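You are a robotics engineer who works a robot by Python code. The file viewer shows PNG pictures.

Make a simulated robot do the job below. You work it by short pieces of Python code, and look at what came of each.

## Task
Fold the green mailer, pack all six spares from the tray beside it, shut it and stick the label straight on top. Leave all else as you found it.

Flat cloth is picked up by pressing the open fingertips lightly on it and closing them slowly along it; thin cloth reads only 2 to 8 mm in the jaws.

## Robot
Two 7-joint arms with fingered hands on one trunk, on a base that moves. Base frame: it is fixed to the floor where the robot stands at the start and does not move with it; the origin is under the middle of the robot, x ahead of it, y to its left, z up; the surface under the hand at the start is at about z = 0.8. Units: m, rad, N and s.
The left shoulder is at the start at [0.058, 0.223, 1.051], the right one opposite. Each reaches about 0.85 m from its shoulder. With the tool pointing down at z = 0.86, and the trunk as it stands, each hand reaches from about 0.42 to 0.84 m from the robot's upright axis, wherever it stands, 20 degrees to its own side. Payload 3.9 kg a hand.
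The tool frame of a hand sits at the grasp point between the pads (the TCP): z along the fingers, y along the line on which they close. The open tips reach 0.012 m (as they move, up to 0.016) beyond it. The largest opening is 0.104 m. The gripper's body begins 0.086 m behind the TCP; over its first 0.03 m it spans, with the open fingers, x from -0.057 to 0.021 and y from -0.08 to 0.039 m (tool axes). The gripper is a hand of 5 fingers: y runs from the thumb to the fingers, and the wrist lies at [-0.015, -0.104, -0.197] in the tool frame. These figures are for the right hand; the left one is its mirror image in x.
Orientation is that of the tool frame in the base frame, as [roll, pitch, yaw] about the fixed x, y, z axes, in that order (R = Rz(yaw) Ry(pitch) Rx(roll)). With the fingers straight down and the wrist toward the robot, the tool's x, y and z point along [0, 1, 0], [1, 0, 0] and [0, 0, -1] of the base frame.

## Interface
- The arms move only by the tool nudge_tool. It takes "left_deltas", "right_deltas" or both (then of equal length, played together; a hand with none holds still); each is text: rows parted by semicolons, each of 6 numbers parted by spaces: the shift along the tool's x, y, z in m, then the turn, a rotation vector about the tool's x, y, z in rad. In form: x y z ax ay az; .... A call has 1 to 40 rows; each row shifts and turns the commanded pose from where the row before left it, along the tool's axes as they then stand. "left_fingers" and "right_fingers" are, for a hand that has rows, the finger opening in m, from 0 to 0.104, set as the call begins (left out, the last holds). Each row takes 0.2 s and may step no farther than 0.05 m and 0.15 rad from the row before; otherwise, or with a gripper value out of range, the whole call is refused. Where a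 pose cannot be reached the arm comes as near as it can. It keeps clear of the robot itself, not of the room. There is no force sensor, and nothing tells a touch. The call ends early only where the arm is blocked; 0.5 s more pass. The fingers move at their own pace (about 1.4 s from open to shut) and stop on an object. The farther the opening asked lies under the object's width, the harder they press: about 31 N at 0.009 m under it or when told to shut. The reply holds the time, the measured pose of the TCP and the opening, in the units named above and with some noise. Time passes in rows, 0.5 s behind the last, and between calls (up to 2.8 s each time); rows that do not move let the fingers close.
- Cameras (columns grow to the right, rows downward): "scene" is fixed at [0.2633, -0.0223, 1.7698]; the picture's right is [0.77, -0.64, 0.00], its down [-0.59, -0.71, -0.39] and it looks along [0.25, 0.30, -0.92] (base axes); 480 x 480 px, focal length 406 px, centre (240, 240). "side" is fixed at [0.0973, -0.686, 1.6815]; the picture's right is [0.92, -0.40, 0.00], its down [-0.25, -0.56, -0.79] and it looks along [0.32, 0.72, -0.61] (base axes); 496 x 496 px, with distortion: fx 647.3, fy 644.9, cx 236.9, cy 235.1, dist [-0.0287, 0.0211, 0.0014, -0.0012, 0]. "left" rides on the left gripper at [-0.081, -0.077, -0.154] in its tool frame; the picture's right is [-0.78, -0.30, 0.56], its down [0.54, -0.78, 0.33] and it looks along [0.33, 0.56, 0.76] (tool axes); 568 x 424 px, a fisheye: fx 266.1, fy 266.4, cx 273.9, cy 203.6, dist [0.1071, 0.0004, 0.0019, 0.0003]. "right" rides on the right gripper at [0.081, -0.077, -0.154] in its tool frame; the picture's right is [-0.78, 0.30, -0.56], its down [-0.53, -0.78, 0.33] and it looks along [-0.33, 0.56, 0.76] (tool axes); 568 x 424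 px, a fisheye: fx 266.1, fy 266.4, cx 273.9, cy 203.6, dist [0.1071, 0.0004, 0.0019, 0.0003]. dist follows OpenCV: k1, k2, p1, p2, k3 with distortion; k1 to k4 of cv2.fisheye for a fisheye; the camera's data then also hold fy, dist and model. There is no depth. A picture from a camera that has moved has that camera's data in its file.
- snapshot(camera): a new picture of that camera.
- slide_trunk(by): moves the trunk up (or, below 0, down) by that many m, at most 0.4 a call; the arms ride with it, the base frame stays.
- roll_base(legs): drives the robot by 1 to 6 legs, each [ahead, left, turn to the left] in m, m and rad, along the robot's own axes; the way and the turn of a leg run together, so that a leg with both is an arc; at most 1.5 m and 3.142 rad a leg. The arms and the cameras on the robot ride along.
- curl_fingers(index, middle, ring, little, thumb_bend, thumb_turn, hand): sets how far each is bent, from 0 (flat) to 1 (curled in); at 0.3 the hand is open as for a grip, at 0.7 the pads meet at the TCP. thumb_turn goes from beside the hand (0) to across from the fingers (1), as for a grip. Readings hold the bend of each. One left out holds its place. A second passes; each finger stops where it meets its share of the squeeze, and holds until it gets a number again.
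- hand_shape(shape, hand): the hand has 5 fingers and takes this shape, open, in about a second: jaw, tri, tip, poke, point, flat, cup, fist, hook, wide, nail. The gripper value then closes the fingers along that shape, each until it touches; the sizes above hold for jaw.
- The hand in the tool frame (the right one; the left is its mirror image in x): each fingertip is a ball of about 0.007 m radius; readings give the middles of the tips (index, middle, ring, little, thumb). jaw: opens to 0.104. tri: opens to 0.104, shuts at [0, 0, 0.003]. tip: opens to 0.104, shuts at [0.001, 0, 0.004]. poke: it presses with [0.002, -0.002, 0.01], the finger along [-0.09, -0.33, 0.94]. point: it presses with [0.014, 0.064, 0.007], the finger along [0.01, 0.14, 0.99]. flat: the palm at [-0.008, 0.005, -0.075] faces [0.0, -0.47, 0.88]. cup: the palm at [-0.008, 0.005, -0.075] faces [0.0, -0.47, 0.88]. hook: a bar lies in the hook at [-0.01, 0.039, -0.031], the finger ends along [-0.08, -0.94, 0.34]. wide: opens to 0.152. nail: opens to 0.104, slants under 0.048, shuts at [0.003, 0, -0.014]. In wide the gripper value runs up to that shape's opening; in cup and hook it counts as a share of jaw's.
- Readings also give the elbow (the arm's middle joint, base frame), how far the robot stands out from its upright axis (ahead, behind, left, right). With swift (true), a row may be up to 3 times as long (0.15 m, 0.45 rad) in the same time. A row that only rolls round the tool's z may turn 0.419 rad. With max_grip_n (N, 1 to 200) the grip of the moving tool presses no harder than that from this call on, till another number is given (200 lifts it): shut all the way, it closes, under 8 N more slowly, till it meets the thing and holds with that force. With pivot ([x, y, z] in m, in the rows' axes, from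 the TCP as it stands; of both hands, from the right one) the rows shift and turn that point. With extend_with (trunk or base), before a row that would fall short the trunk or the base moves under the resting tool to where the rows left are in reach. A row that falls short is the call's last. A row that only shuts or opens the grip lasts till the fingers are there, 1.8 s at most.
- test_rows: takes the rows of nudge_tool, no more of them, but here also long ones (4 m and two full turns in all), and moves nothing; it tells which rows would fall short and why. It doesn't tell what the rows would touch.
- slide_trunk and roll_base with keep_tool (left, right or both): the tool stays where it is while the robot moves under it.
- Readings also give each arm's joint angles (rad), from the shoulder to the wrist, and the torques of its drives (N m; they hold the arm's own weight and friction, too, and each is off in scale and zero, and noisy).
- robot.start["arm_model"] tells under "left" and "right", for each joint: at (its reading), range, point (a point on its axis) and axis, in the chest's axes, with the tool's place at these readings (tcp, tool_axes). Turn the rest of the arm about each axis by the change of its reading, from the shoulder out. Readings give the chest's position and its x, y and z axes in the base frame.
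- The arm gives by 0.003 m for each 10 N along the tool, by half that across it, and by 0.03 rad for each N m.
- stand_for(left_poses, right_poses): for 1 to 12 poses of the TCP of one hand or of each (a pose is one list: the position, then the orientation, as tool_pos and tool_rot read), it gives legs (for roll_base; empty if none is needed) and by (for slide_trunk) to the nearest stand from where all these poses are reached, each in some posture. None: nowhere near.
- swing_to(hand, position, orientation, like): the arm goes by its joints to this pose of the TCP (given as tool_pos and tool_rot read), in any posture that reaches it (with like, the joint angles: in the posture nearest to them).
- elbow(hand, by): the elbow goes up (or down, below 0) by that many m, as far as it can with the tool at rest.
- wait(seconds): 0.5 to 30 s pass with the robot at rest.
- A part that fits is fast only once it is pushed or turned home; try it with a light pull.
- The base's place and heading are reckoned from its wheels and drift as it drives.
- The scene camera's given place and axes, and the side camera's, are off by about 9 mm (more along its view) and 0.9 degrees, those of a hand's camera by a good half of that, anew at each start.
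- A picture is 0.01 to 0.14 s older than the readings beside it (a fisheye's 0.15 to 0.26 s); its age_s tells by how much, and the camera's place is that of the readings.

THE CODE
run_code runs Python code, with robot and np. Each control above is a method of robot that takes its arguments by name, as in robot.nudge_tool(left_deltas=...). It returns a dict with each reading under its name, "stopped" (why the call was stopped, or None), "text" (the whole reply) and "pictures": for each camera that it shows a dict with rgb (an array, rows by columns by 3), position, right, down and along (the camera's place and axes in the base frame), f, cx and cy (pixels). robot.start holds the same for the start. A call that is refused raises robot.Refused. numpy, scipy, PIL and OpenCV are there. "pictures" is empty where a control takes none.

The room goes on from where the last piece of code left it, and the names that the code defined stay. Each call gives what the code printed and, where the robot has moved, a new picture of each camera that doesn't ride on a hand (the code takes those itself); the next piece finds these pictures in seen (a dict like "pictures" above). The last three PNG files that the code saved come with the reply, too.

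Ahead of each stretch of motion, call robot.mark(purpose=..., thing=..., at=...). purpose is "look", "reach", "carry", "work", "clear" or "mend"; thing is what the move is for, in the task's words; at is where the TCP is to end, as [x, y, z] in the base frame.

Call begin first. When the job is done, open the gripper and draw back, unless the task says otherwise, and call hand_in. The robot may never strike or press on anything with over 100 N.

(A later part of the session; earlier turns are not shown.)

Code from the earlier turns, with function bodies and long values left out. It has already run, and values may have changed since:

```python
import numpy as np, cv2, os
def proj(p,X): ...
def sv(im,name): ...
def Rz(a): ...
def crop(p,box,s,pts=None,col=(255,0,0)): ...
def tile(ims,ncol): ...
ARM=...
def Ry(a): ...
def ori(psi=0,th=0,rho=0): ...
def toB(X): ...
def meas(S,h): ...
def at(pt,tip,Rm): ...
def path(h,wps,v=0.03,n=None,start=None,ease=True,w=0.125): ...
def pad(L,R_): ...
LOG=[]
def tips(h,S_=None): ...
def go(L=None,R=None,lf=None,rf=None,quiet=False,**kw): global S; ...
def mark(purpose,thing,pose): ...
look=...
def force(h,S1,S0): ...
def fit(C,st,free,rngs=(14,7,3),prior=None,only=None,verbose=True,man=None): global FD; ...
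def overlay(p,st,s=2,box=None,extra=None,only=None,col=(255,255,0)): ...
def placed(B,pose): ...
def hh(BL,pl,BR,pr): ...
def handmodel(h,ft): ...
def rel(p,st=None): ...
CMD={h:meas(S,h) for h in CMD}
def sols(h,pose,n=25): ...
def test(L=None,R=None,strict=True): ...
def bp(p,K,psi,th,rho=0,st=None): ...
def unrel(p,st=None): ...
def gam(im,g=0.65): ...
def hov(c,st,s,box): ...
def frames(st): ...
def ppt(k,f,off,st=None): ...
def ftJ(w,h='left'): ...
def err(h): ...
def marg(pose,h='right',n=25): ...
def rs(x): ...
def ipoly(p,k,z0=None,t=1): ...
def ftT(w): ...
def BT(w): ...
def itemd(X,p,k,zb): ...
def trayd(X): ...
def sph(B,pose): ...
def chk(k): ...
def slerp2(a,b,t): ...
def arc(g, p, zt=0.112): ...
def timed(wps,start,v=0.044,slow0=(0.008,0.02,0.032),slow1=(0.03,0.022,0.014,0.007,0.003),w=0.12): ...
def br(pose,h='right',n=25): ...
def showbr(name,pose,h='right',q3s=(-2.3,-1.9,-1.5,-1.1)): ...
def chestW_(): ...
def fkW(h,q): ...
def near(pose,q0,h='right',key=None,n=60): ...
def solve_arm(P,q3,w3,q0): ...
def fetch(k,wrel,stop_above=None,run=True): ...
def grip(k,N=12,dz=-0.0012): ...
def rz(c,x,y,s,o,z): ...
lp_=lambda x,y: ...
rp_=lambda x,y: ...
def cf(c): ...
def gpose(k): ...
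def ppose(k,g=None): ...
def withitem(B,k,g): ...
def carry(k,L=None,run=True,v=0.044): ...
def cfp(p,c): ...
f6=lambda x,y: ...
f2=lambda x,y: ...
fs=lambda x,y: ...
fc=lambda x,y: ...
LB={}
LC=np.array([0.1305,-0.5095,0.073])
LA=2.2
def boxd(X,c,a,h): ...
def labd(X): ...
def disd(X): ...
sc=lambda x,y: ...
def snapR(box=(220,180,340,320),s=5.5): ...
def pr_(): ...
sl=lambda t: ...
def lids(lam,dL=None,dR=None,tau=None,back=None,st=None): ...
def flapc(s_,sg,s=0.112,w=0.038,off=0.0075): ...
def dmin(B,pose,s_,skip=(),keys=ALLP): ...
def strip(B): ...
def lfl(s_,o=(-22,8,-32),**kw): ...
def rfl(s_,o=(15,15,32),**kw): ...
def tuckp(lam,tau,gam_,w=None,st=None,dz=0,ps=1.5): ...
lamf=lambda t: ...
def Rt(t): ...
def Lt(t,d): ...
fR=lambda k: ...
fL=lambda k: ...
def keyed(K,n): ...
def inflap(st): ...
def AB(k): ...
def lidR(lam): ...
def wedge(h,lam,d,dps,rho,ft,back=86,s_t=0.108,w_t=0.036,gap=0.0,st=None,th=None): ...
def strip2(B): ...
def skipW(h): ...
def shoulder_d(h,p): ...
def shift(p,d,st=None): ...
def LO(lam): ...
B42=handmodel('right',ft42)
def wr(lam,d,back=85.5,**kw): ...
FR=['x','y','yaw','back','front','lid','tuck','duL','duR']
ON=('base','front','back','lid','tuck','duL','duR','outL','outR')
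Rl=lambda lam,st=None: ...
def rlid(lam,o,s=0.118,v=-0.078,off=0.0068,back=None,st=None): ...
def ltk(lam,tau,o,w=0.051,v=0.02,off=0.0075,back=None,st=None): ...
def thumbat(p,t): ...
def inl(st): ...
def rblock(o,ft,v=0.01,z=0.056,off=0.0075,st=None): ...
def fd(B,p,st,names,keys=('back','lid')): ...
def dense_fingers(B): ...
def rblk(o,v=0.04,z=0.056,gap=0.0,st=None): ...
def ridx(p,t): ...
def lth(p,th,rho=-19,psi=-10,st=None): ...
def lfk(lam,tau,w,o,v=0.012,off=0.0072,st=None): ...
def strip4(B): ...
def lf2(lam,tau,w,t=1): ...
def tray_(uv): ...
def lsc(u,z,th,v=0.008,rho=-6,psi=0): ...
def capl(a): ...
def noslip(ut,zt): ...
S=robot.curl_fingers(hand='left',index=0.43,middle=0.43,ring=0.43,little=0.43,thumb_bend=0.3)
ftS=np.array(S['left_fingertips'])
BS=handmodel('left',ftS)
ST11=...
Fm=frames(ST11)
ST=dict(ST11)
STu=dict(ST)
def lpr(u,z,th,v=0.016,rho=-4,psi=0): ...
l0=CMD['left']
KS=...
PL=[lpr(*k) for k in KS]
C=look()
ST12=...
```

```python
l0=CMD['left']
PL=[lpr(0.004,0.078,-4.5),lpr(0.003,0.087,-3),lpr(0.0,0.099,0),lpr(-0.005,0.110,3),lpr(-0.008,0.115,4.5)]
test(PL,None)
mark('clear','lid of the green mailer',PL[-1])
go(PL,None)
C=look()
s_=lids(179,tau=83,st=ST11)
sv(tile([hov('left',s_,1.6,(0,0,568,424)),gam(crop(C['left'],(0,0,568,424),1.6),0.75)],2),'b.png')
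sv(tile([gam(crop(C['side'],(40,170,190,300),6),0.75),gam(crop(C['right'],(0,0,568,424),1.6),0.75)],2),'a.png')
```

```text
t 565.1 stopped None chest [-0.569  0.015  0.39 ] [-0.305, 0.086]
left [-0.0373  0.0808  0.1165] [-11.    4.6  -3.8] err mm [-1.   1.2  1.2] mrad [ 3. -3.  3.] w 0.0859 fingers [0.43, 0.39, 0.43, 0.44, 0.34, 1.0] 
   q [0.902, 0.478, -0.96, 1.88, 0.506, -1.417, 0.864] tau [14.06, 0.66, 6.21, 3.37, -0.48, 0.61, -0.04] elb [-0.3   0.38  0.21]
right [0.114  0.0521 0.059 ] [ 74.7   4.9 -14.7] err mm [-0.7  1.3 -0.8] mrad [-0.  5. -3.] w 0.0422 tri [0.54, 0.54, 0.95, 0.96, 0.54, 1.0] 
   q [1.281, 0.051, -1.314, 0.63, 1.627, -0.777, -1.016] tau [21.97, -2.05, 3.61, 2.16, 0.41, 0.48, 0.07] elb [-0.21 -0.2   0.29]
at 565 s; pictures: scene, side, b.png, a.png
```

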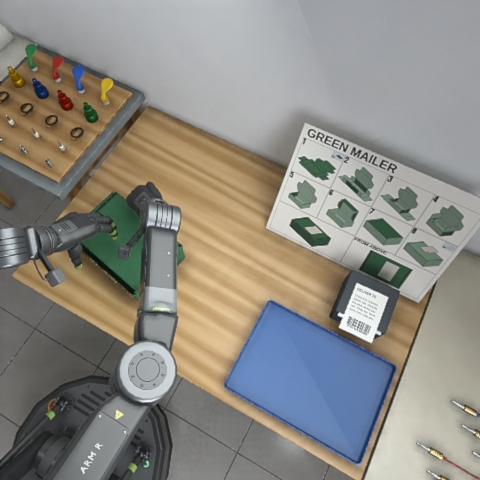

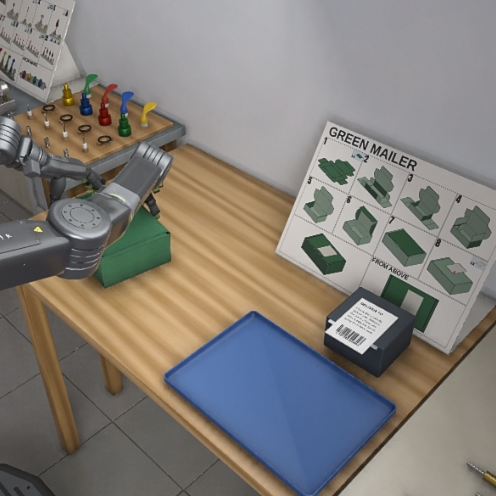

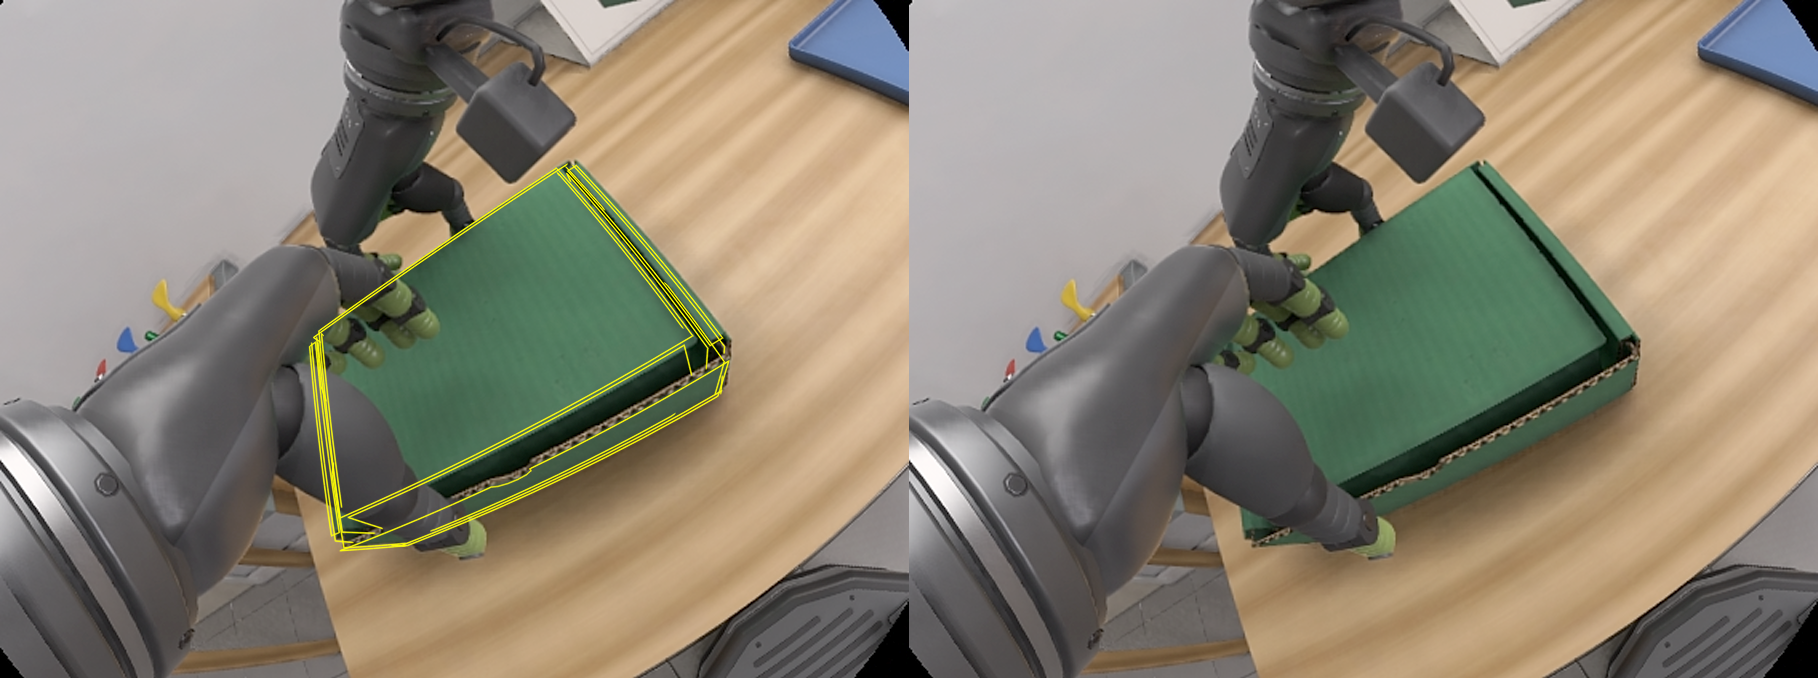

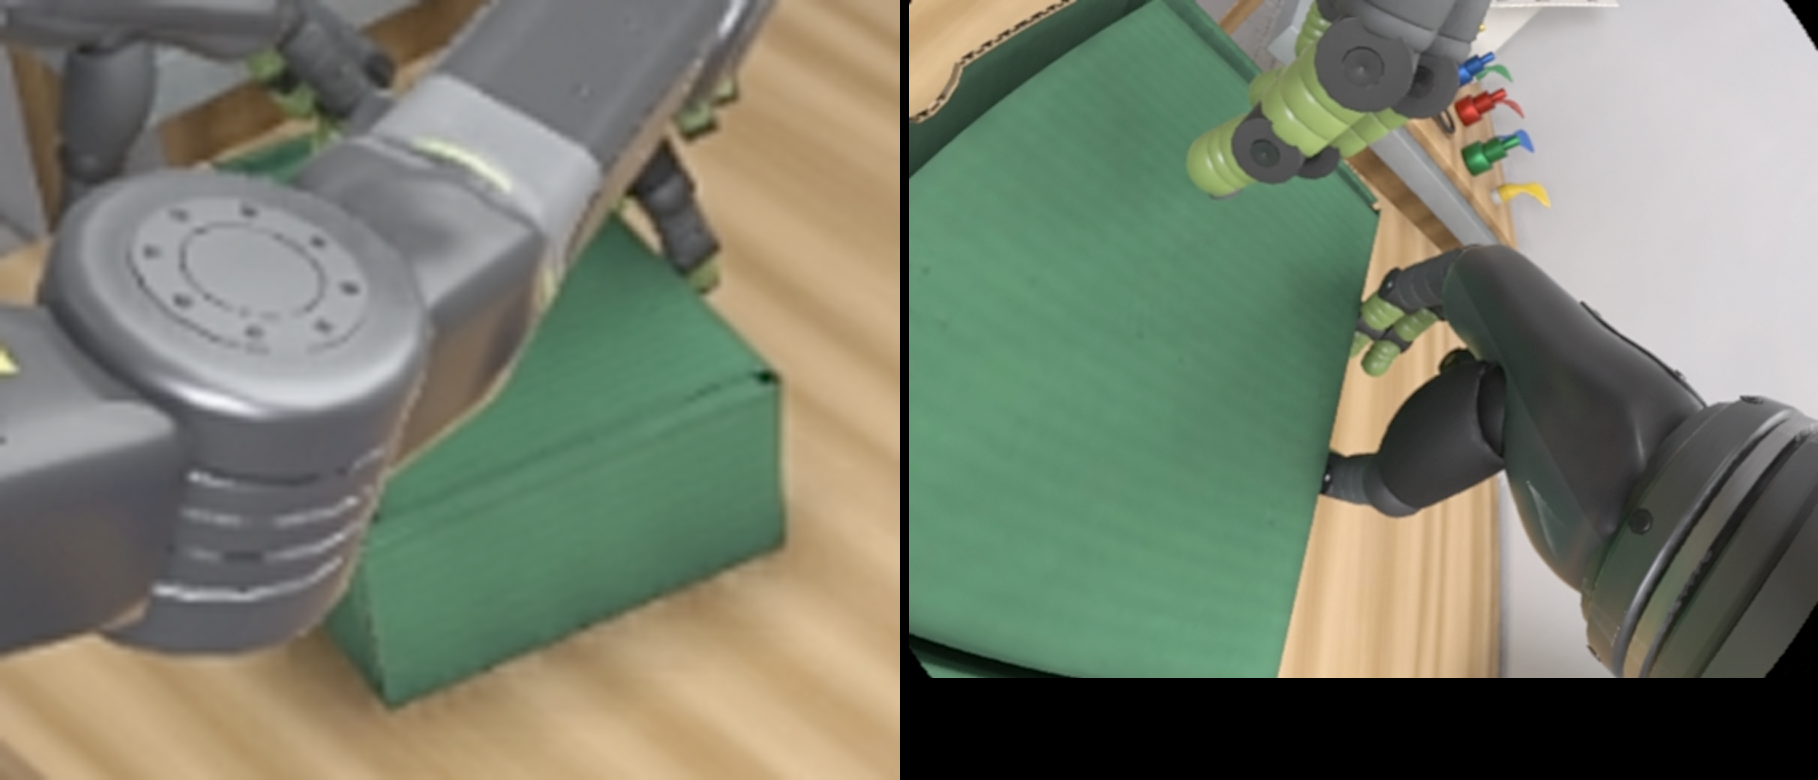

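```python
ST12=fit(C,lids(179.5,tau=82,st=dict(ST11,x=0.0135)),['x','y','yaw','back','front','lid'],rngs=(6,4,3),prior={'back':3,'front':3,'x':0.003,'y':0.003,'yaw':1.5},only=('base','front','back','lid','outL','outR','topR','topL')); inl(ST12)
sv(tile([hov('left',ST12,5,(300,90,470,290)),gam(crop(C['left'],(300,90,470,290),5),0.7)],2),'b.png')
sv(tile([hov('right',ST12,1.7,(0,0,568,424)),hov('side',ST12,6,(70,180,190,300))],2),'a.png')
print(ppt('lid',(0.2975,0),0,ST12),ppt('lid',(0.1478,0),0,ST12),ppt('topR',(0,-0.193),0,ST12))
```

```text
fit {'left': 17, 'right': 1, 'scene': 14, 'side': 13} med 0.23 x=13.9(0.7) y=61.0(0.9) yaw=-11.5(0.3) back=84.6(3.0) front=84.3(0.7) lid=94.9(25.0)
R fingers in lid [[-0.0111, 0.0404, 0.0158], [-0.029, 0.0386, 0.0116]] L thumb in tuck [-0.0313  0.0153 -0.0511] lam 179.5 tip [-0.0761 -0.      0.0081] front top [-0.0836 -0.      0.0711]
[-6.65238214e-02  5.52498872e-18  7.23936480e-02] [8.31704785e-02 4.89548564e-18 7.10872856e-02] [ 3.74121947e-18 -1.15500000e-01  7.16000000e-02]
at 565 s; pictures: b.png, a.png
```

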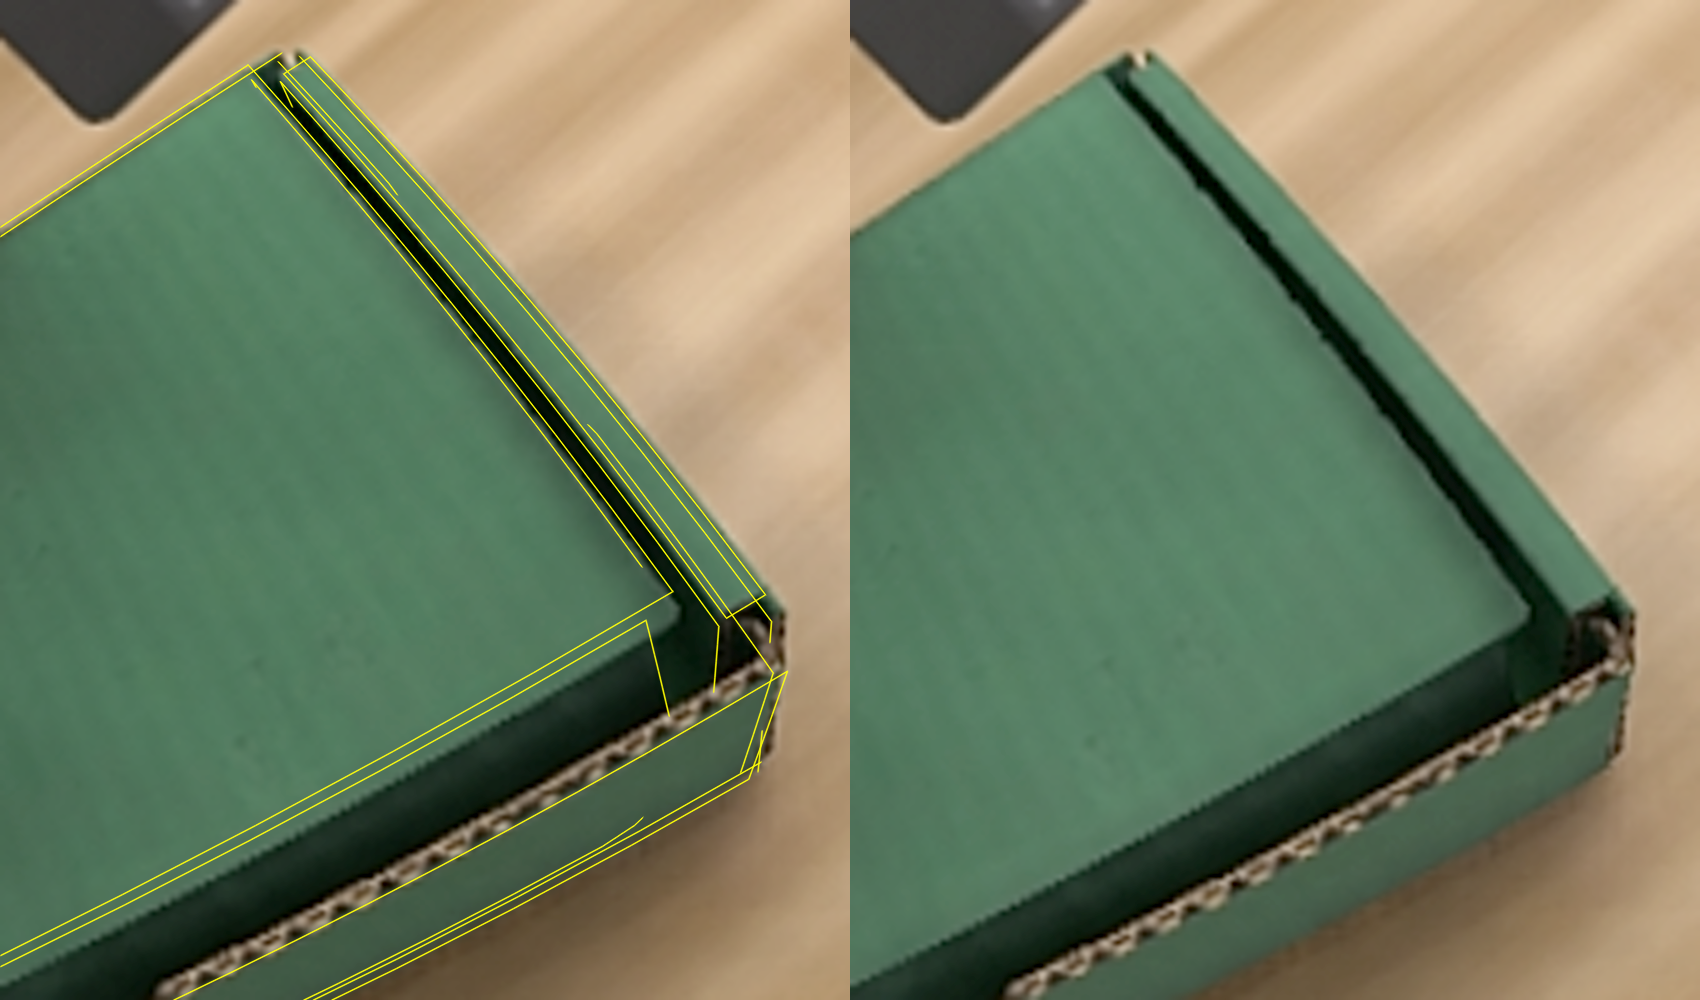

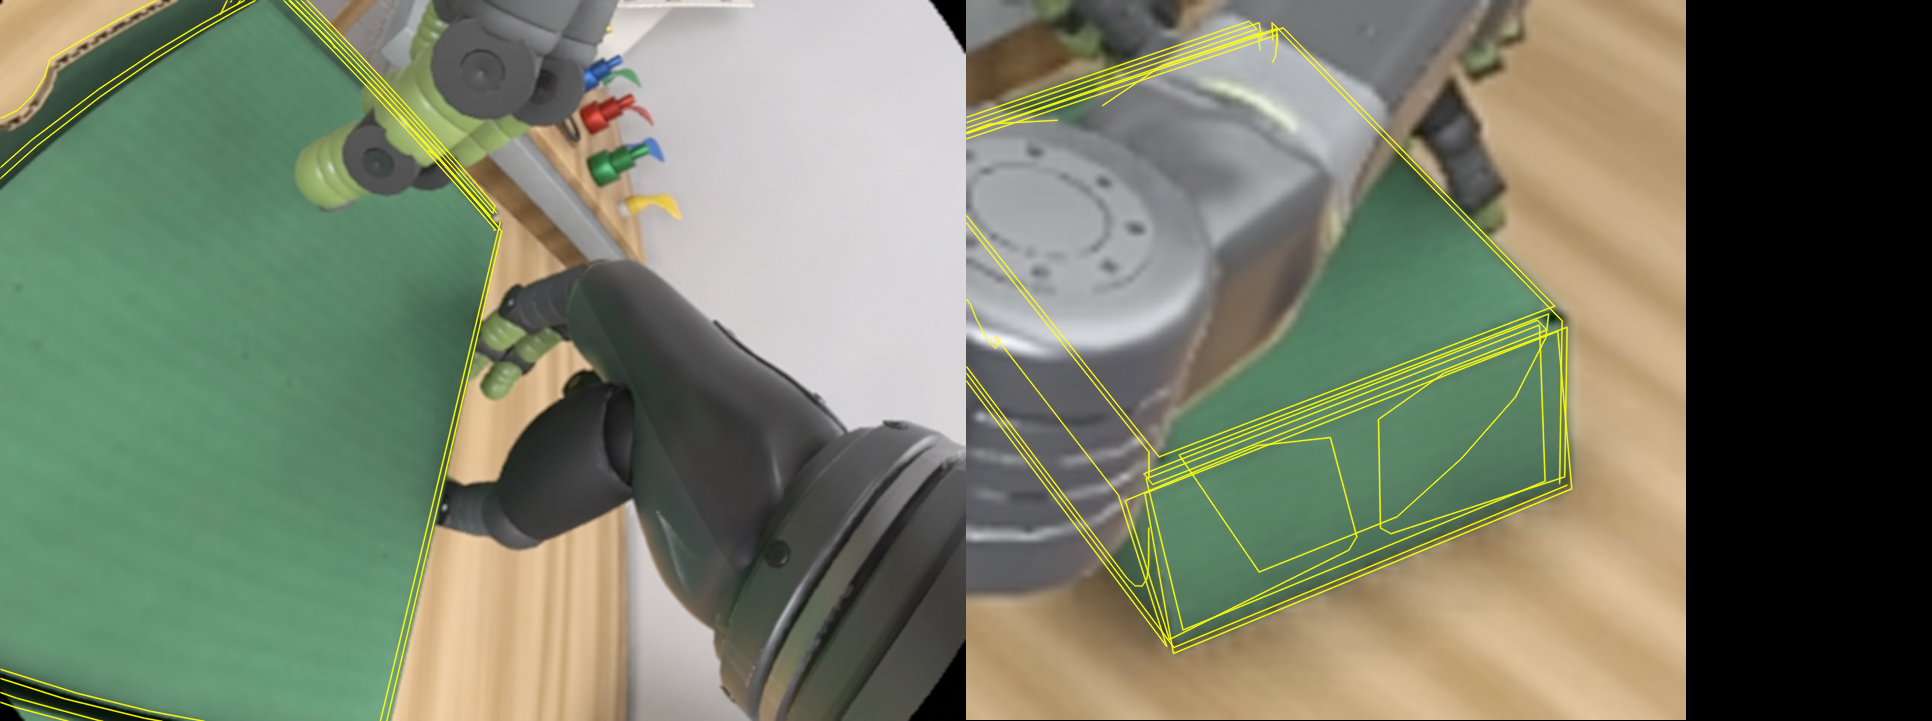

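```python
ST=dict(ST12); ST['back']=87; ST['lid']=93.3
print(LB,LC,LA)
print([ (np.round(r,2).tolist()) for r in ARM['right']['rng']] if 'rng' in ARM['right'] else ARM['right'].keys())
for dpsi in (-15,0,15,30,45):
  for th in (50,60):
    pg=(np.array([0.087,-0.512,0.075]),ori(2+dpsi,th,0)); pp=(rel((-0.038,0,0.09)),ori(ST['yaw']+dpsi,th-5,0))
    out=[]
    for p in(pg,pp):
        o=sols('right',p,40); out.append([(k,round(max([x[0] for x in o if (x[1][5]>0)==(k=='+')]+[-9]),2)) for k in '-+'])
    print(dpsi,th,out)
```

```text
{'BL': array([ 0.18992318, -0.47009551,  0.0731737 ]), 'BR': array([ 0.19140428, -0.54767831,  0.07405022]), 'FR': array([ 0.07694323, -0.55183973,  0.07247255]), 'FL': array([ 0.07344739, -0.47434684,  0.07214077]), 'dFLt': array([ 0.10704886, -0.45384053,  0.07003972]), 'dFRt': array([ 0.11225098, -0.56995219,  0.07216616]), 'dFLb': array([ 0.10748868, -0.4542772 , -0.00158064]), 'bar': array([ 0.09841935, -0.46176805,  0.07064409])} [ 0.1305 -0.5095  0.073 ] 2.2
[[-1.15, 2.97], [-0.4, 2.57], [-2.57, 2.57], [0.03, 2.51], [-2.86, 2.86], [-2.01, 2.01], [-3.0, 3.0]]
-15 50 [[('-', np.float64(1.09)), ('+', np.float64(0.99))], [('-', np.float64(0.24)), ('+', np.float64(0.24))]]
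-15 60 [[('-', np.float64(0.7)), ('+', np.float64(1.01))], [('-', np.float64(0.23)), ('+', np.float64(0.23))]]
0 50 [[('-', np.float64(0.91)), ('+', np.float64(0.91))], [('-', np.float64(0.43)), ('+', np.float64(0.43))]]
0 60 [[('-', np.float64(0.78)), ('+', np.float64(0.78))], [('-', np.float64(0.43)), ('+', np.float64(0.43))]]
15 50 [[('-', np.float64(0.46)), ('+', np.float64(0.46))], [('-', np.float64(0.61)), ('+', np.float64(0.51))]]
15 60 [[('-', -9), ('+', -9)], [('-', np.float64(0.61)), ('+', np.float64(0.6))]]
30 50 [[('-', -9), ('+', -9)], [('-', np.float64(0.76)), ('+', np.float64(0.34))]]
30 60 [[('-', -9), ('+', -9)], [('-', np.float64(0.77)), ('+', np.float64(0.69))]]
45 50 [[('-', -9), ('+', -9)], [('-', np.float64(0.76)), ('+', np.float64(0.3))]]
45 60 [[('-', -9), ('+', -9)], [('-', np.float64(0.83)), ('+', np.float64(0.71))]]
at 565 s; pictures: none, as the robot has not moved
```

```python
B35=BT(0.035); B0=BT(0.0); TH=58
Rg=ori(LA,TH,0)
fe=(LB['FL']+LB['FR'])/2; print('front edge mid',fe.round(4))
du=Rz(np.radians(LA))@[1,0,0]
pg=at(np.r_[(fe+du*0.0100)[:2],0.0728-0.0072],ftT(0.001)[4],Rg); print('grasp',pg[0].round(4))
ppre=(pg[0]-du*0.04+[0,0,0.003],Rg)
r0=CMD['right']
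wR=[(r0[0]+[0.012,-0.008,0.025],r0[1]),(np.array([0.115,0.0,0.135]),slerp2(r0[1],Rg,0.12)),(np.array([0.06,-0.18,0.165]),slerp2(r0[1],Rg,0.5)),(np.array([0.02,-0.40,0.135]),slerp2(r0[1],Rg,0.9)),(ppre[0]+[-0.02,0.02,0.02],Rg),ppre]
PR=timed(wR,r0,v=0.046,slow0=(0.008,0.018,0.032),slow1=(0.034,0.022,0.012,0.005))
l0=CMD['left']; ftL2=ftJ(0.02); BL2=handmodel('left',ftL2)
lW=bp((0.02,0.165,0.155),[0,0,0],-45,15,-10)
PL=path('left',[(l0[0]+[-0.005,0.03,0.02],slerp2(l0[1],lW[1],0.1)),lW],n=14)
PL,PR=pad(PL,PR)
for a,b in zip(PL,PR):
    X=sph(B35,b); print(b[0].round(3),'box',dmin(B42,b,ST)[0],'lab %.3f dis %.3f tray %.3f tab %.3f'%(labd(X).min(),disd(X).min(),trayd(X).min(),(X[:,2]-X[:,3]).min()),'| L',dmin(BS,a,ST)[0],hh(BS,a,B42,b)[0])
for B_,n in((B35,'open'),(B0,'shut')):
    P=placed(B_,pg); print(n,{k:(round(float(disd(X).min()),3),round(float(trayd(X).min()),3),round(float(labd(X).min()),3)) for k,X in P.items()})
test(PL,PR,strict=False)
```

```text
front edge mid [ 0.0752 -0.5131  0.0723]
grasp [ 0.0873 -0.5126  0.0737]
[0.119 0.049 0.066] box 0.0082 lab 0.397 dis 0.382 tray 0.055 tab 0.054 | L 0.0391 0.05
[0.126 0.044 0.082] box 0.0193 lab 0.398 dis 0.383 tray 0.072 tab 0.069 | L 0.0474 0.065
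[0.124 0.028 0.109] box 0.0357 lab 0.391 dis 0.378 tray 0.092 tab 0.095 | L 0.0564 0.08
[ 0.114 -0.003  0.136] box 0.0532 lab 0.372 dis 0.362 tray 0.111 tab 0.121 | L 0.0608 0.103
[ 0.104 -0.037  0.147] box 0.0592 lab 0.346 dis 0.339 tray 0.117 tab 0.129 | L 0.0648 0.13
[ 0.091 -0.076  0.155] box 0.0689 lab 0.321 dis 0.319 tray 0.121 tab 0.136 | L 0.065 0.167
[ 0.077 -0.117  0.161] box 0.0918 lab 0.298 dis 0.301 tray 0.125 tab 0.140 | L 0.0644 0.212
[ 0.065 -0.158  0.165] box 0.1112 lab 0.280 dis 0.283 tray 0.128 tab 0.142 | L 0.0666 0.262
[ 0.055 -0.2    0.165] box 0.1398 lab 0.258 dis 0.249 tray 0.127 tab 0.140 | L 0.0705 0.313
[ 0.044 -0.244  0.162] box 0.1746 lab 0.220 dis 0.214 tray 0.126 tab 0.136 | L 0.0778 0.365
[ 0.034 -0.288  0.156] box 0.2128 lab 0.184 dis 0.181 tray 0.115 tab 0.129 | L 0.0801 0.418
[ 0.026 -0.331  0.149] box 0.2531 lab 0.149 dis 0.150 tray 0.109 tab 0.121 | L 0.0822 0.469
[ 0.021 -0.375  0.14 ] box 0.2868 lab 0.113 dis 0.120 tray 0.111 tab 0.111 | L 0.0836 0.519
[ 0.02  -0.419  0.13 ] box 0.3116 lab 0.080 dis 0.094 tray 0.095 tab 0.100 | L 0.084 0.56
[ 0.023 -0.461  0.115] box 0.3395 lab 0.056 dis 0.075 tray 0.074 tab 0.082 | L 0.084 0.59
[ 0.027 -0.491  0.099] box 0.3584 lab 0.045 dis 0.062 tray 0.053 tab 0.061 | L 0.084 0.611
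[ 0.036 -0.506  0.086] box 0.3691 lab 0.030 dis 0.048 tray 0.038 tab 0.048 | L 0.084 0.621
[ 0.044 -0.512  0.08 ] box 0.3728 lab 0.020 dis 0.038 tray 0.029 tab 0.041 | L 0.084 0.625
[ 0.047 -0.514  0.077] box 0.3742 lab 0.016 dis 0.033 tray 0.025 tab 0.038 | L 0.084 0.626
open {'index_tip': (0.012, 0.075, 0.01), 'index': (0.026, 0.089, 0.025), 'middle_tip': (0.012, 0.076, 0.011), 'middle': (0.027, 0.09, 0.025), 'ring_tip': (0.056, 0.077, 0.034), 'ring': (0.027, 0.064, 0.013), 'little_tip': (0.06, 0.08, 0.038), 'little': (0.038, 0.069, 0.022), 'thumb_tip': (0.019, 0.029, 0.013), 'thumb': (0.032, 0.029, 0.015), 'palm': (0.071, 0.093, 0.053), 'wrist': (0.116, 0.022, 0.092), 'cam': (0.175, 0.065, 0.154)}
shut {'index_tip': (-0.002, 0.058, -0.004), 'index': (0.011, 0.072, 0.01), 'middle_tip': (-0.002, 0.059, -0.004), 'middle': (0.011, 0.073, 0.01), 'ring_tip': (0.056, 0.077, 0.034), 'ring': (0.027, 0.064, 0.013), 'little_tip': (0.06, 0.08, 0.038), 'little': (0.038, 0.069, 0.022), 'thumb_tip': (0.004, 0.045, -0.002), 'thumb': (0.02, 0.04, -0.0), 'palm': (0.071, 0.093, 0.053), 'wrist': (0.116, 0.022, 0.092), 'cam': (0.175, 0.065, 0.154)}
every row is in reach
at 565 s; pictures: scene, side
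```

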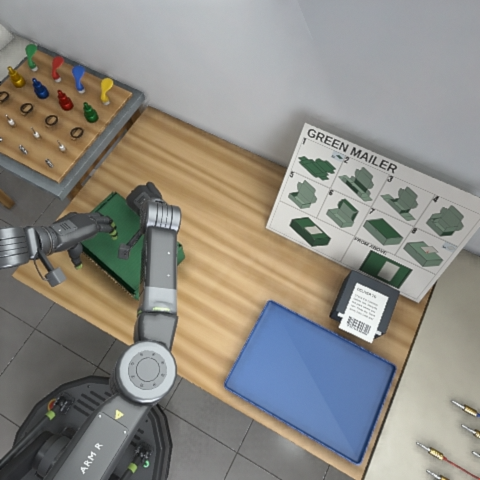

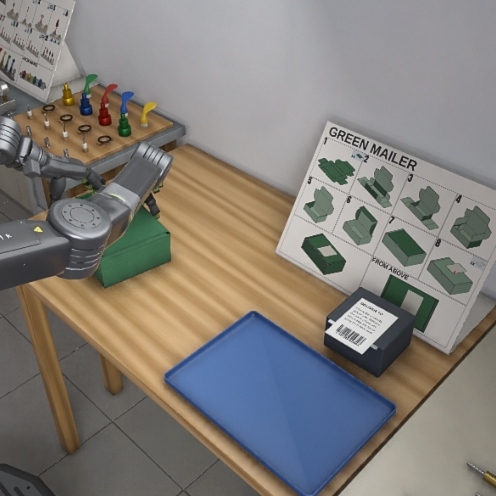

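```python
ppre=(pg[0]-du*0.04+[0,0,0.008],Rg)
wR=[(r0[0]+[0.012,-0.008,0.025],r0[1]),(np.array([0.115,0.0,0.135]),slerp2(r0[1],Rg,0.12)),(np.array([0.06,-0.18,0.165]),slerp2(r0[1],Rg,0.5)),(np.array([0.02,-0.40,0.138]),slerp2(r0[1],Rg,0.9)),(ppre[0]+[-0.02,0.02,0.02],Rg),ppre]
PR=timed(wR,r0,v=0.046,slow0=(0.008,0.018,0.032),slow1=(0.034,0.022,0.012,0.005))
PL=path('left',[(l0[0]+[-0.005,0.03,0.02],slerp2(l0[1],lW[1],0.1)),lW],n=14)
test(PL,PR)
mark('reach','label',PR[-1])
go(PL,PR,lf=0.02,rf=0.035)
print(S['left_fingertips'],S['right_fingertips'])
C=look()
Q=[LB[k] for k in('FL','FR','BR','BL')]
sv(tile([gam(overlay(C['left'],ST,1.6),0.75),overlay(C['right'],None,1.6,extra=[Q])],2),'b.png')
```

```text
t 569.9 stopped None chest [-0.569  0.015  0.39 ] [-0.305, 0.086]
left [0.0663 0.2198 0.1561] [-56.8  14.8  -9.9] err mm [-0.2  1.1  1.1] mrad [ 3.  0. -4.] w 0.0209 jaw [0.62, 0.63, 0.62, 0.62, 0.62, 1.0] 
   q [1.115, 0.553, -0.714, 0.958, 1.681, -1.267, -0.853] tau [17.64, 2.94, 5.53, 3.87, 0.89, 0.37, -0.04] elb [-0.28  0.4   0.27]
right [ 0.046  -0.5155  0.084 ] [ 2.6 57.8 -0.3] err mm [-1.3 -1.3  2.3] mrad [-3.  4.  2.] w 0.0337 tri [0.56, 0.56, 0.95, 0.96, 0.57, 1.0] 
   q [0.288, 0.897, -0.291, 1.068, 0.323, 0.438, 0.623] tau [11.95, 13.41, 4.28, 3.71, 0.22, 0.93, 0.09] elb [-0.46 -0.46  0.2 ]
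[[-0.0058, 0.0174, 0.0041], [0.0106, 0.0165, 0.0046], [0.0271, 0.0182, 0.0005], [0.0429, 0.0203, -0.012], [-0.0003, -0.0189, 0.0024]] [[0.0097, 0.0242, 0.004], [-0.0087, 0.0252, 0.0042], [-0.0245, -0.0072, -0.0546], [-0.0356, -0.0081, -0.0618], [0.0002, -0.0254, 0.003]]
at 570 s; pictures: scene, side, b.png
```

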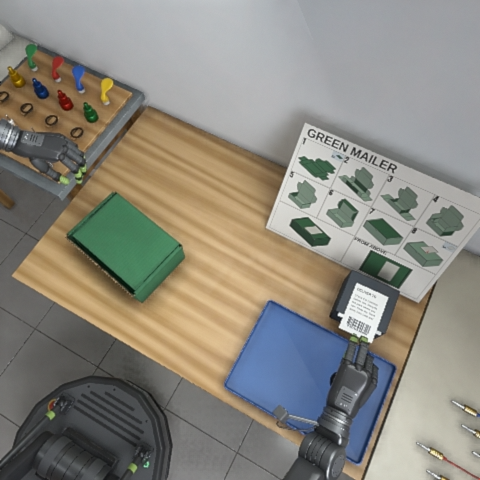

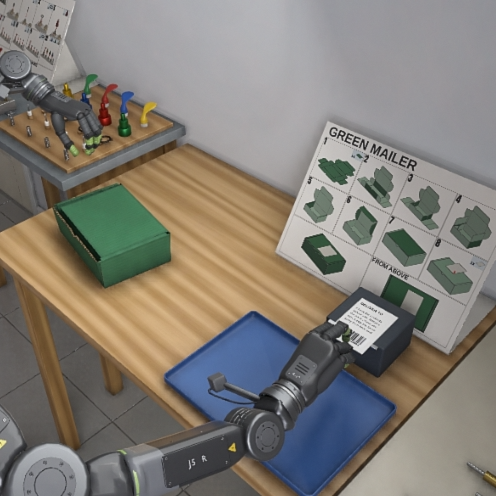

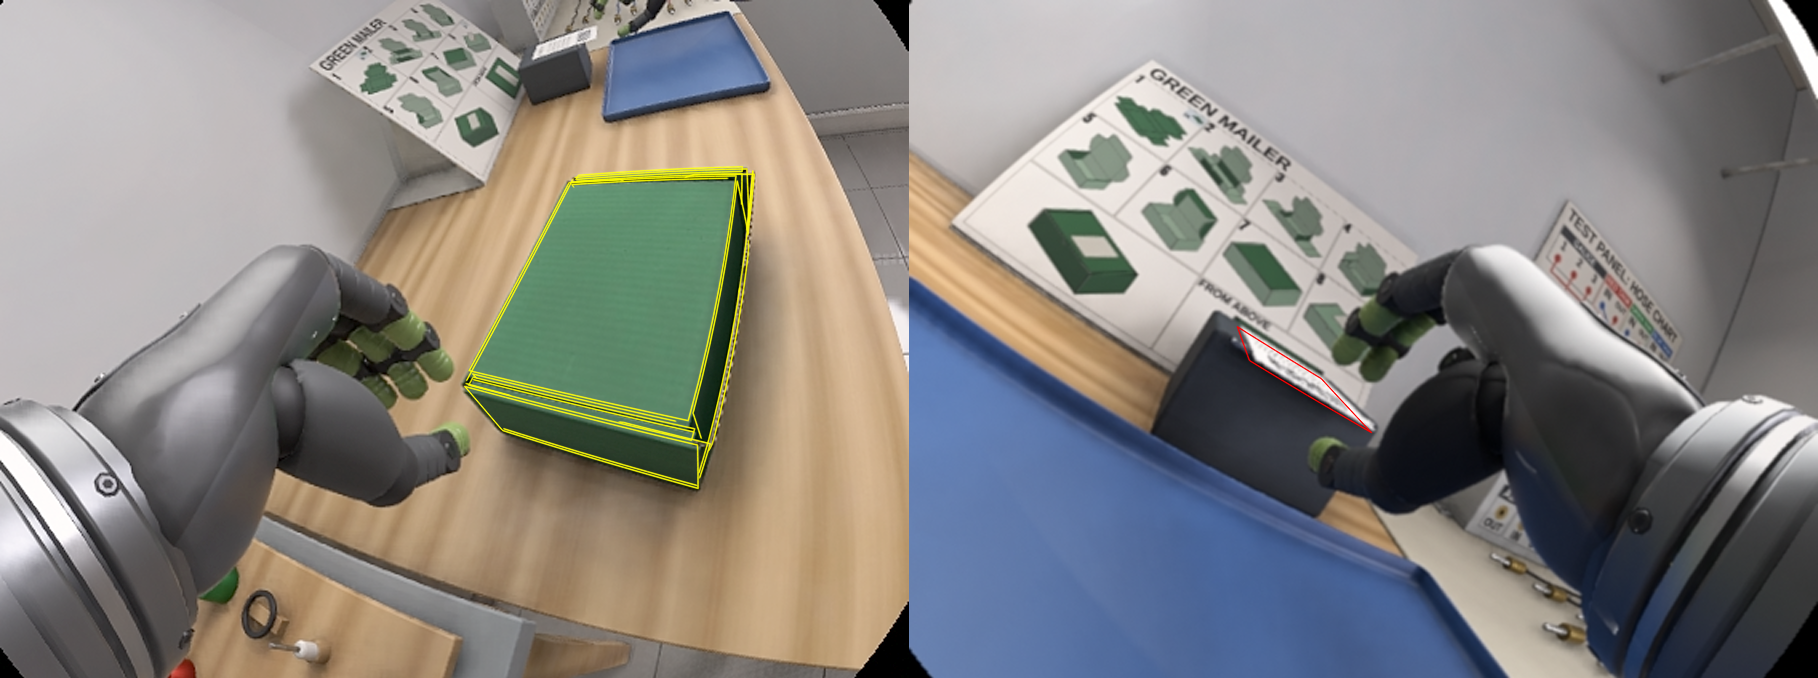

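```python
T=tips('right')
def mk(p,box,s,pts,polys_=None):
    im=overlay(p,None,s,box,extra=polys_)
    for q in (proj(p,toB(np.array(pts)))-box[:2]+.5)*s: cv2.circle(im,tuple(q.round().astype(int).tolist()),3,(0,255,255),-1)
    return im
sv(tile([mk(C['right'],(180,170,320,310),6,T[[0,1,4]],[Q]),crop(C['right'],(180,170,320,310),6)],2),'a.png')
sv(tile([mk(cf('scene'),(325,275,405,375),8,T[[0,1,4]],[Q]),mk(cf('side'),(310,280,400,380),8,T[[0,1,4]],[Q])],2),'b.png')
ST13=fit({k:C[k] for k in('left','scene','side')},ST,['x','y','yaw','back','front','lid'],rngs=(5,3),prior={'back':3,'front':3,'x':0.003,'y':0.003,'yaw':1.5,'lid':3},only=('base','front','back','lid','outL','outR','topR','topL'))
sv(tile([hov('left',ST13,3.6,(280,90,490,320)),hov('scene',ST13,6,(55,180,195,315))],2),'c.png')
```

```text
fit {'left': 2, 'scene': 34, 'side': 33} med 0.29 x=14.0(1.1) y=60.9(1.5) yaw=-11.7(0.2) back=87.0(3.0) front=84.1(0.7) lid=93.3(3.0)
at 570 s; pictures: a.png, b.png, c.png
```

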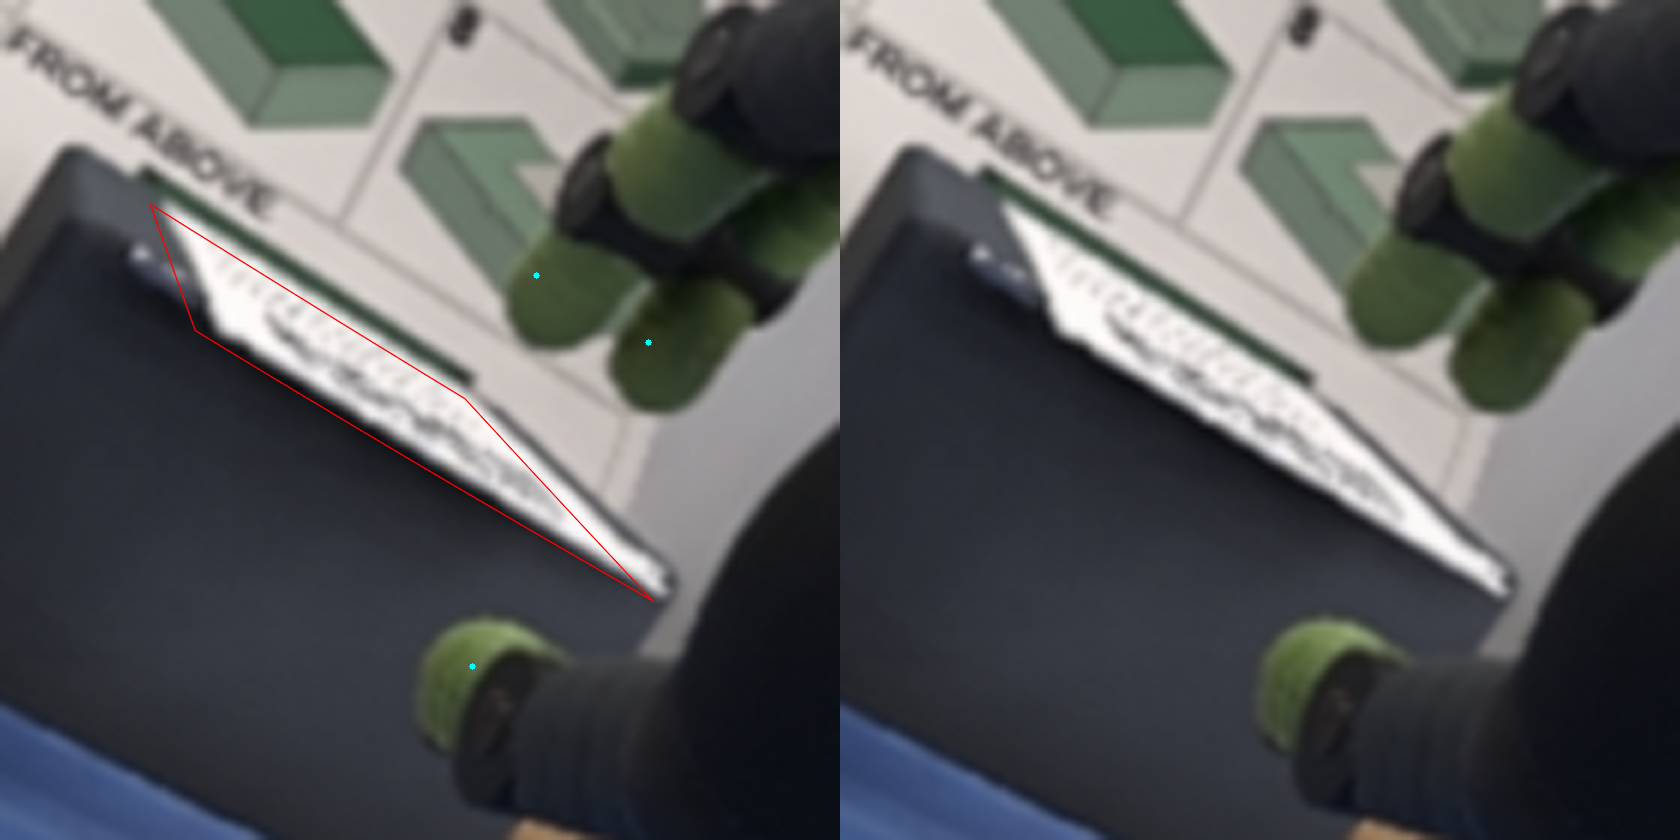

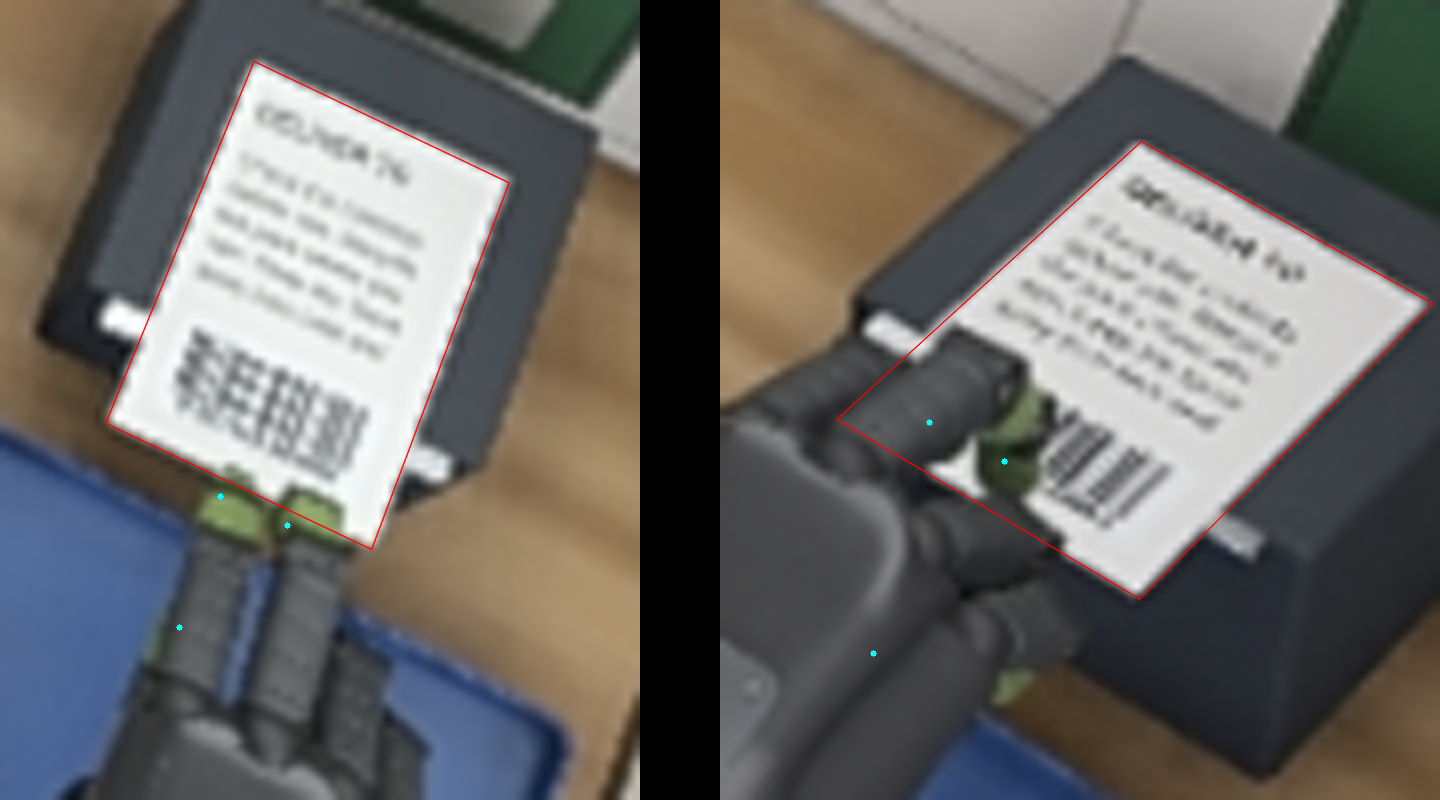

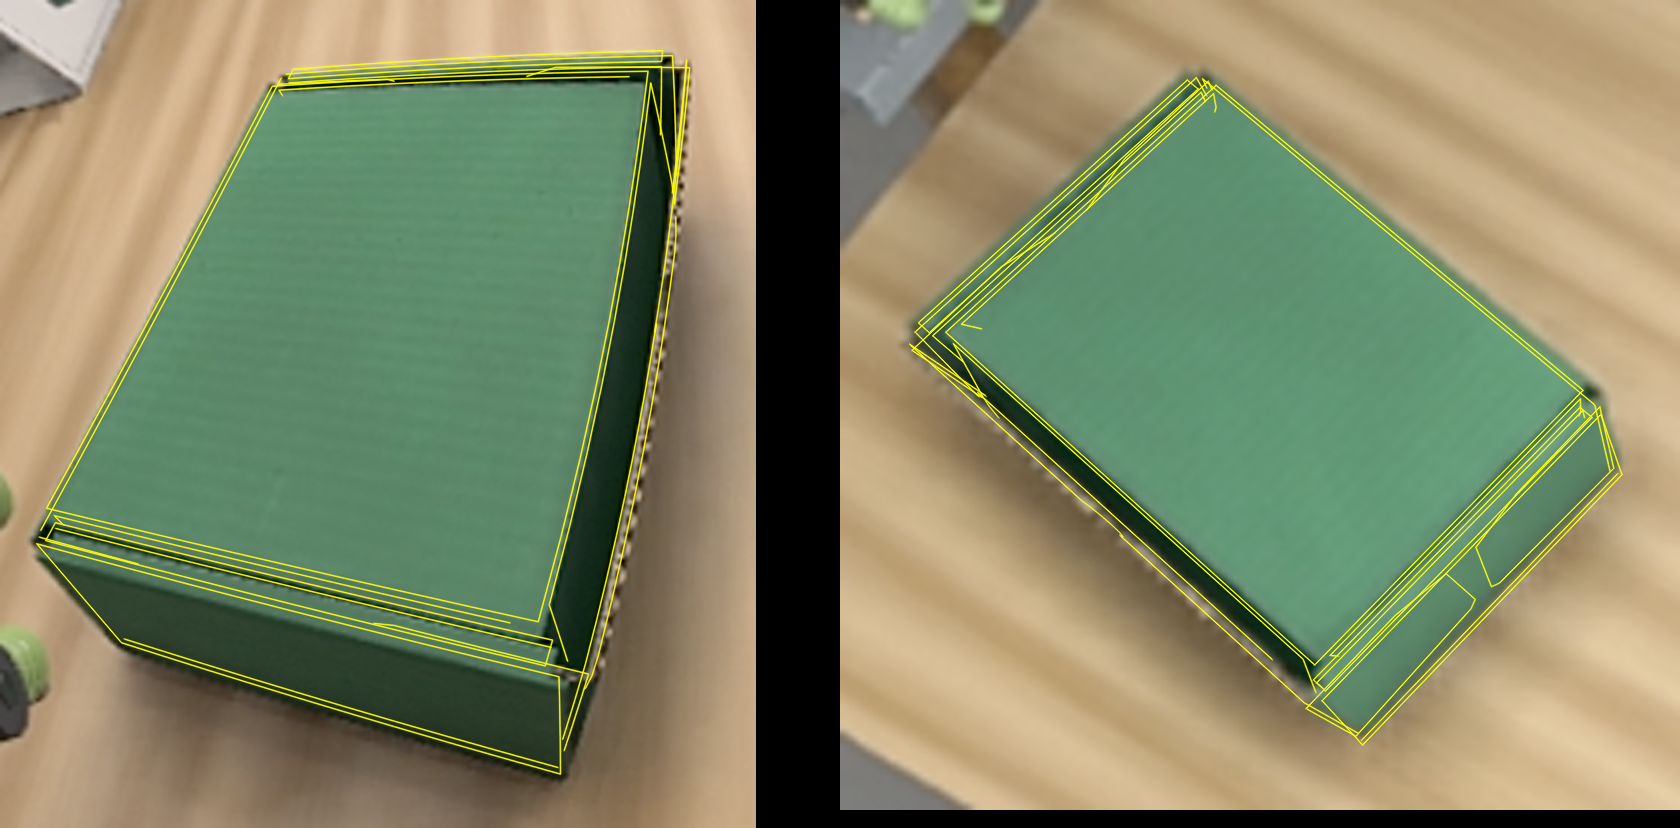

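```python
ST=dict(ST13)
pgc=(pg[0]+[0.0012,0.001,-0.0005],Rg); r0=CMD['right']
PR=[(r0[0]+(pgc[0]-r0[0])*np.array([t,t,min(1,t*1.5)]),Rg) for t in(0.12,0.38,0.66,0.86,0.96,1.0)]
test(None,PR)
mark('reach','label',pgc)
go(None,PR)
print(tips('right').round(4).tolist())
e=err('right'); assert abs(meas(S,'right')[0][2]-0.075)<0.003
mark('reach','label',pgc)
go(None,[pgc],rf=0.0,max_grip_n=10)
print(S['right_fingertips'],tips('right').round(4).tolist())
C=look(('right','scene','side')); T=tips('right')
sv(tile([mk(C['right'],(170,150,330,310),5,T[[0,1,4]],[Q]),mk(cf('side'),(310,280,410,380),8,T[[0,1,4]],[Q])],2),'a.png')
```

```text
t 571.3 stopped None chest [-0.569  0.015  0.39 ] [-0.305, 0.086]
left [0.0666 0.2196 0.1563] [-56.8  14.8  -9.9] err mm [0.1 0.9 1.3] mrad [ 3.  0. -4.] w 0.0209 jaw [0.62, 0.63, 0.62, 0.62, 0.62, 1.0] 
   q [1.115, 0.555, -0.714, 0.962, 1.679, -1.267, -0.852] tau [16.82, 3.71, 5.46, 4.12, 0.84, 0.42, -0.01] elb [-0.28  0.4   0.27]
right [ 0.0861 -0.5121  0.0752] [ 2.7 57.8 -0.2] err mm [-2.4 -0.5  2. ] mrad [-2.  4.  6.] w 0.0337 tri [0.56, 0.56, 0.95, 0.96, 0.57, 1.0] 
   q [0.508, 0.82, -0.438, 0.84, 0.248, 0.503, 0.675] tau [13.66, 11.25, 4.51, 3.94, 0.33, 0.91, 0.04] elb [-0.41 -0.44  0.19]
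[[0.1019, -0.5017, 0.0935], [0.1035, -0.52, 0.0943], [0.0372, -0.5388, 0.0983], [0.0311, -0.5502, 0.1014], [0.0751, -0.5125, 0.0521]]
t 573.1 stopped None chest [-0.57   0.015  0.39 ] [-0.305, 0.086]
left [0.0665 0.2199 0.1561] [-56.8  14.9  -9.9] err mm [0.  1.3 1.1] mrad [ 3. -0. -4.] w 0.0209 jaw [0.62, 0.63, 0.62, 0.62, 0.62, 1.0] 
   q [1.115, 0.552, -0.714, 0.956, 1.679, -1.267, -0.855] tau [17.41, 2.97, 5.36, 4.04, 0.84, 0.42, -0.02] elb [-0.27  0.4   0.27]
right [ 0.0861 -0.5116  0.0784] [ 2.4 58.1 -0.2] err mm [-2.4  0.   5.2] mrad [-2. -1.  1.] w 0.0023 tri [0.7, 0.7, 0.97, 0.98, 0.73, 1.0] 
   q [0.508, 0.822, -0.435, 0.841, 0.248, 0.504, 0.675] tau [10.72, 9.99, 1.98, 2.61, -0.21, 0.12, -0.01] elb [-0.41 -0.44  0.19]
[[0.0089, 0.0067, 0.0042], [-0.0091, 0.0081, 0.0044], [-0.025, -0.007, -0.0576], [-0.036, -0.0079, -0.0646], [-0.0007, -0.0059, 0.0017]] [[0.0928, -0.5024, 0.0818], [0.0945, -0.5204, 0.083], [0.0345, -0.5386, 0.103], [0.0285, -0.5498, 0.1059], [0.0844, -0.5124, 0.0725]]
at 573 s; pictures: scene, side, a.png
```

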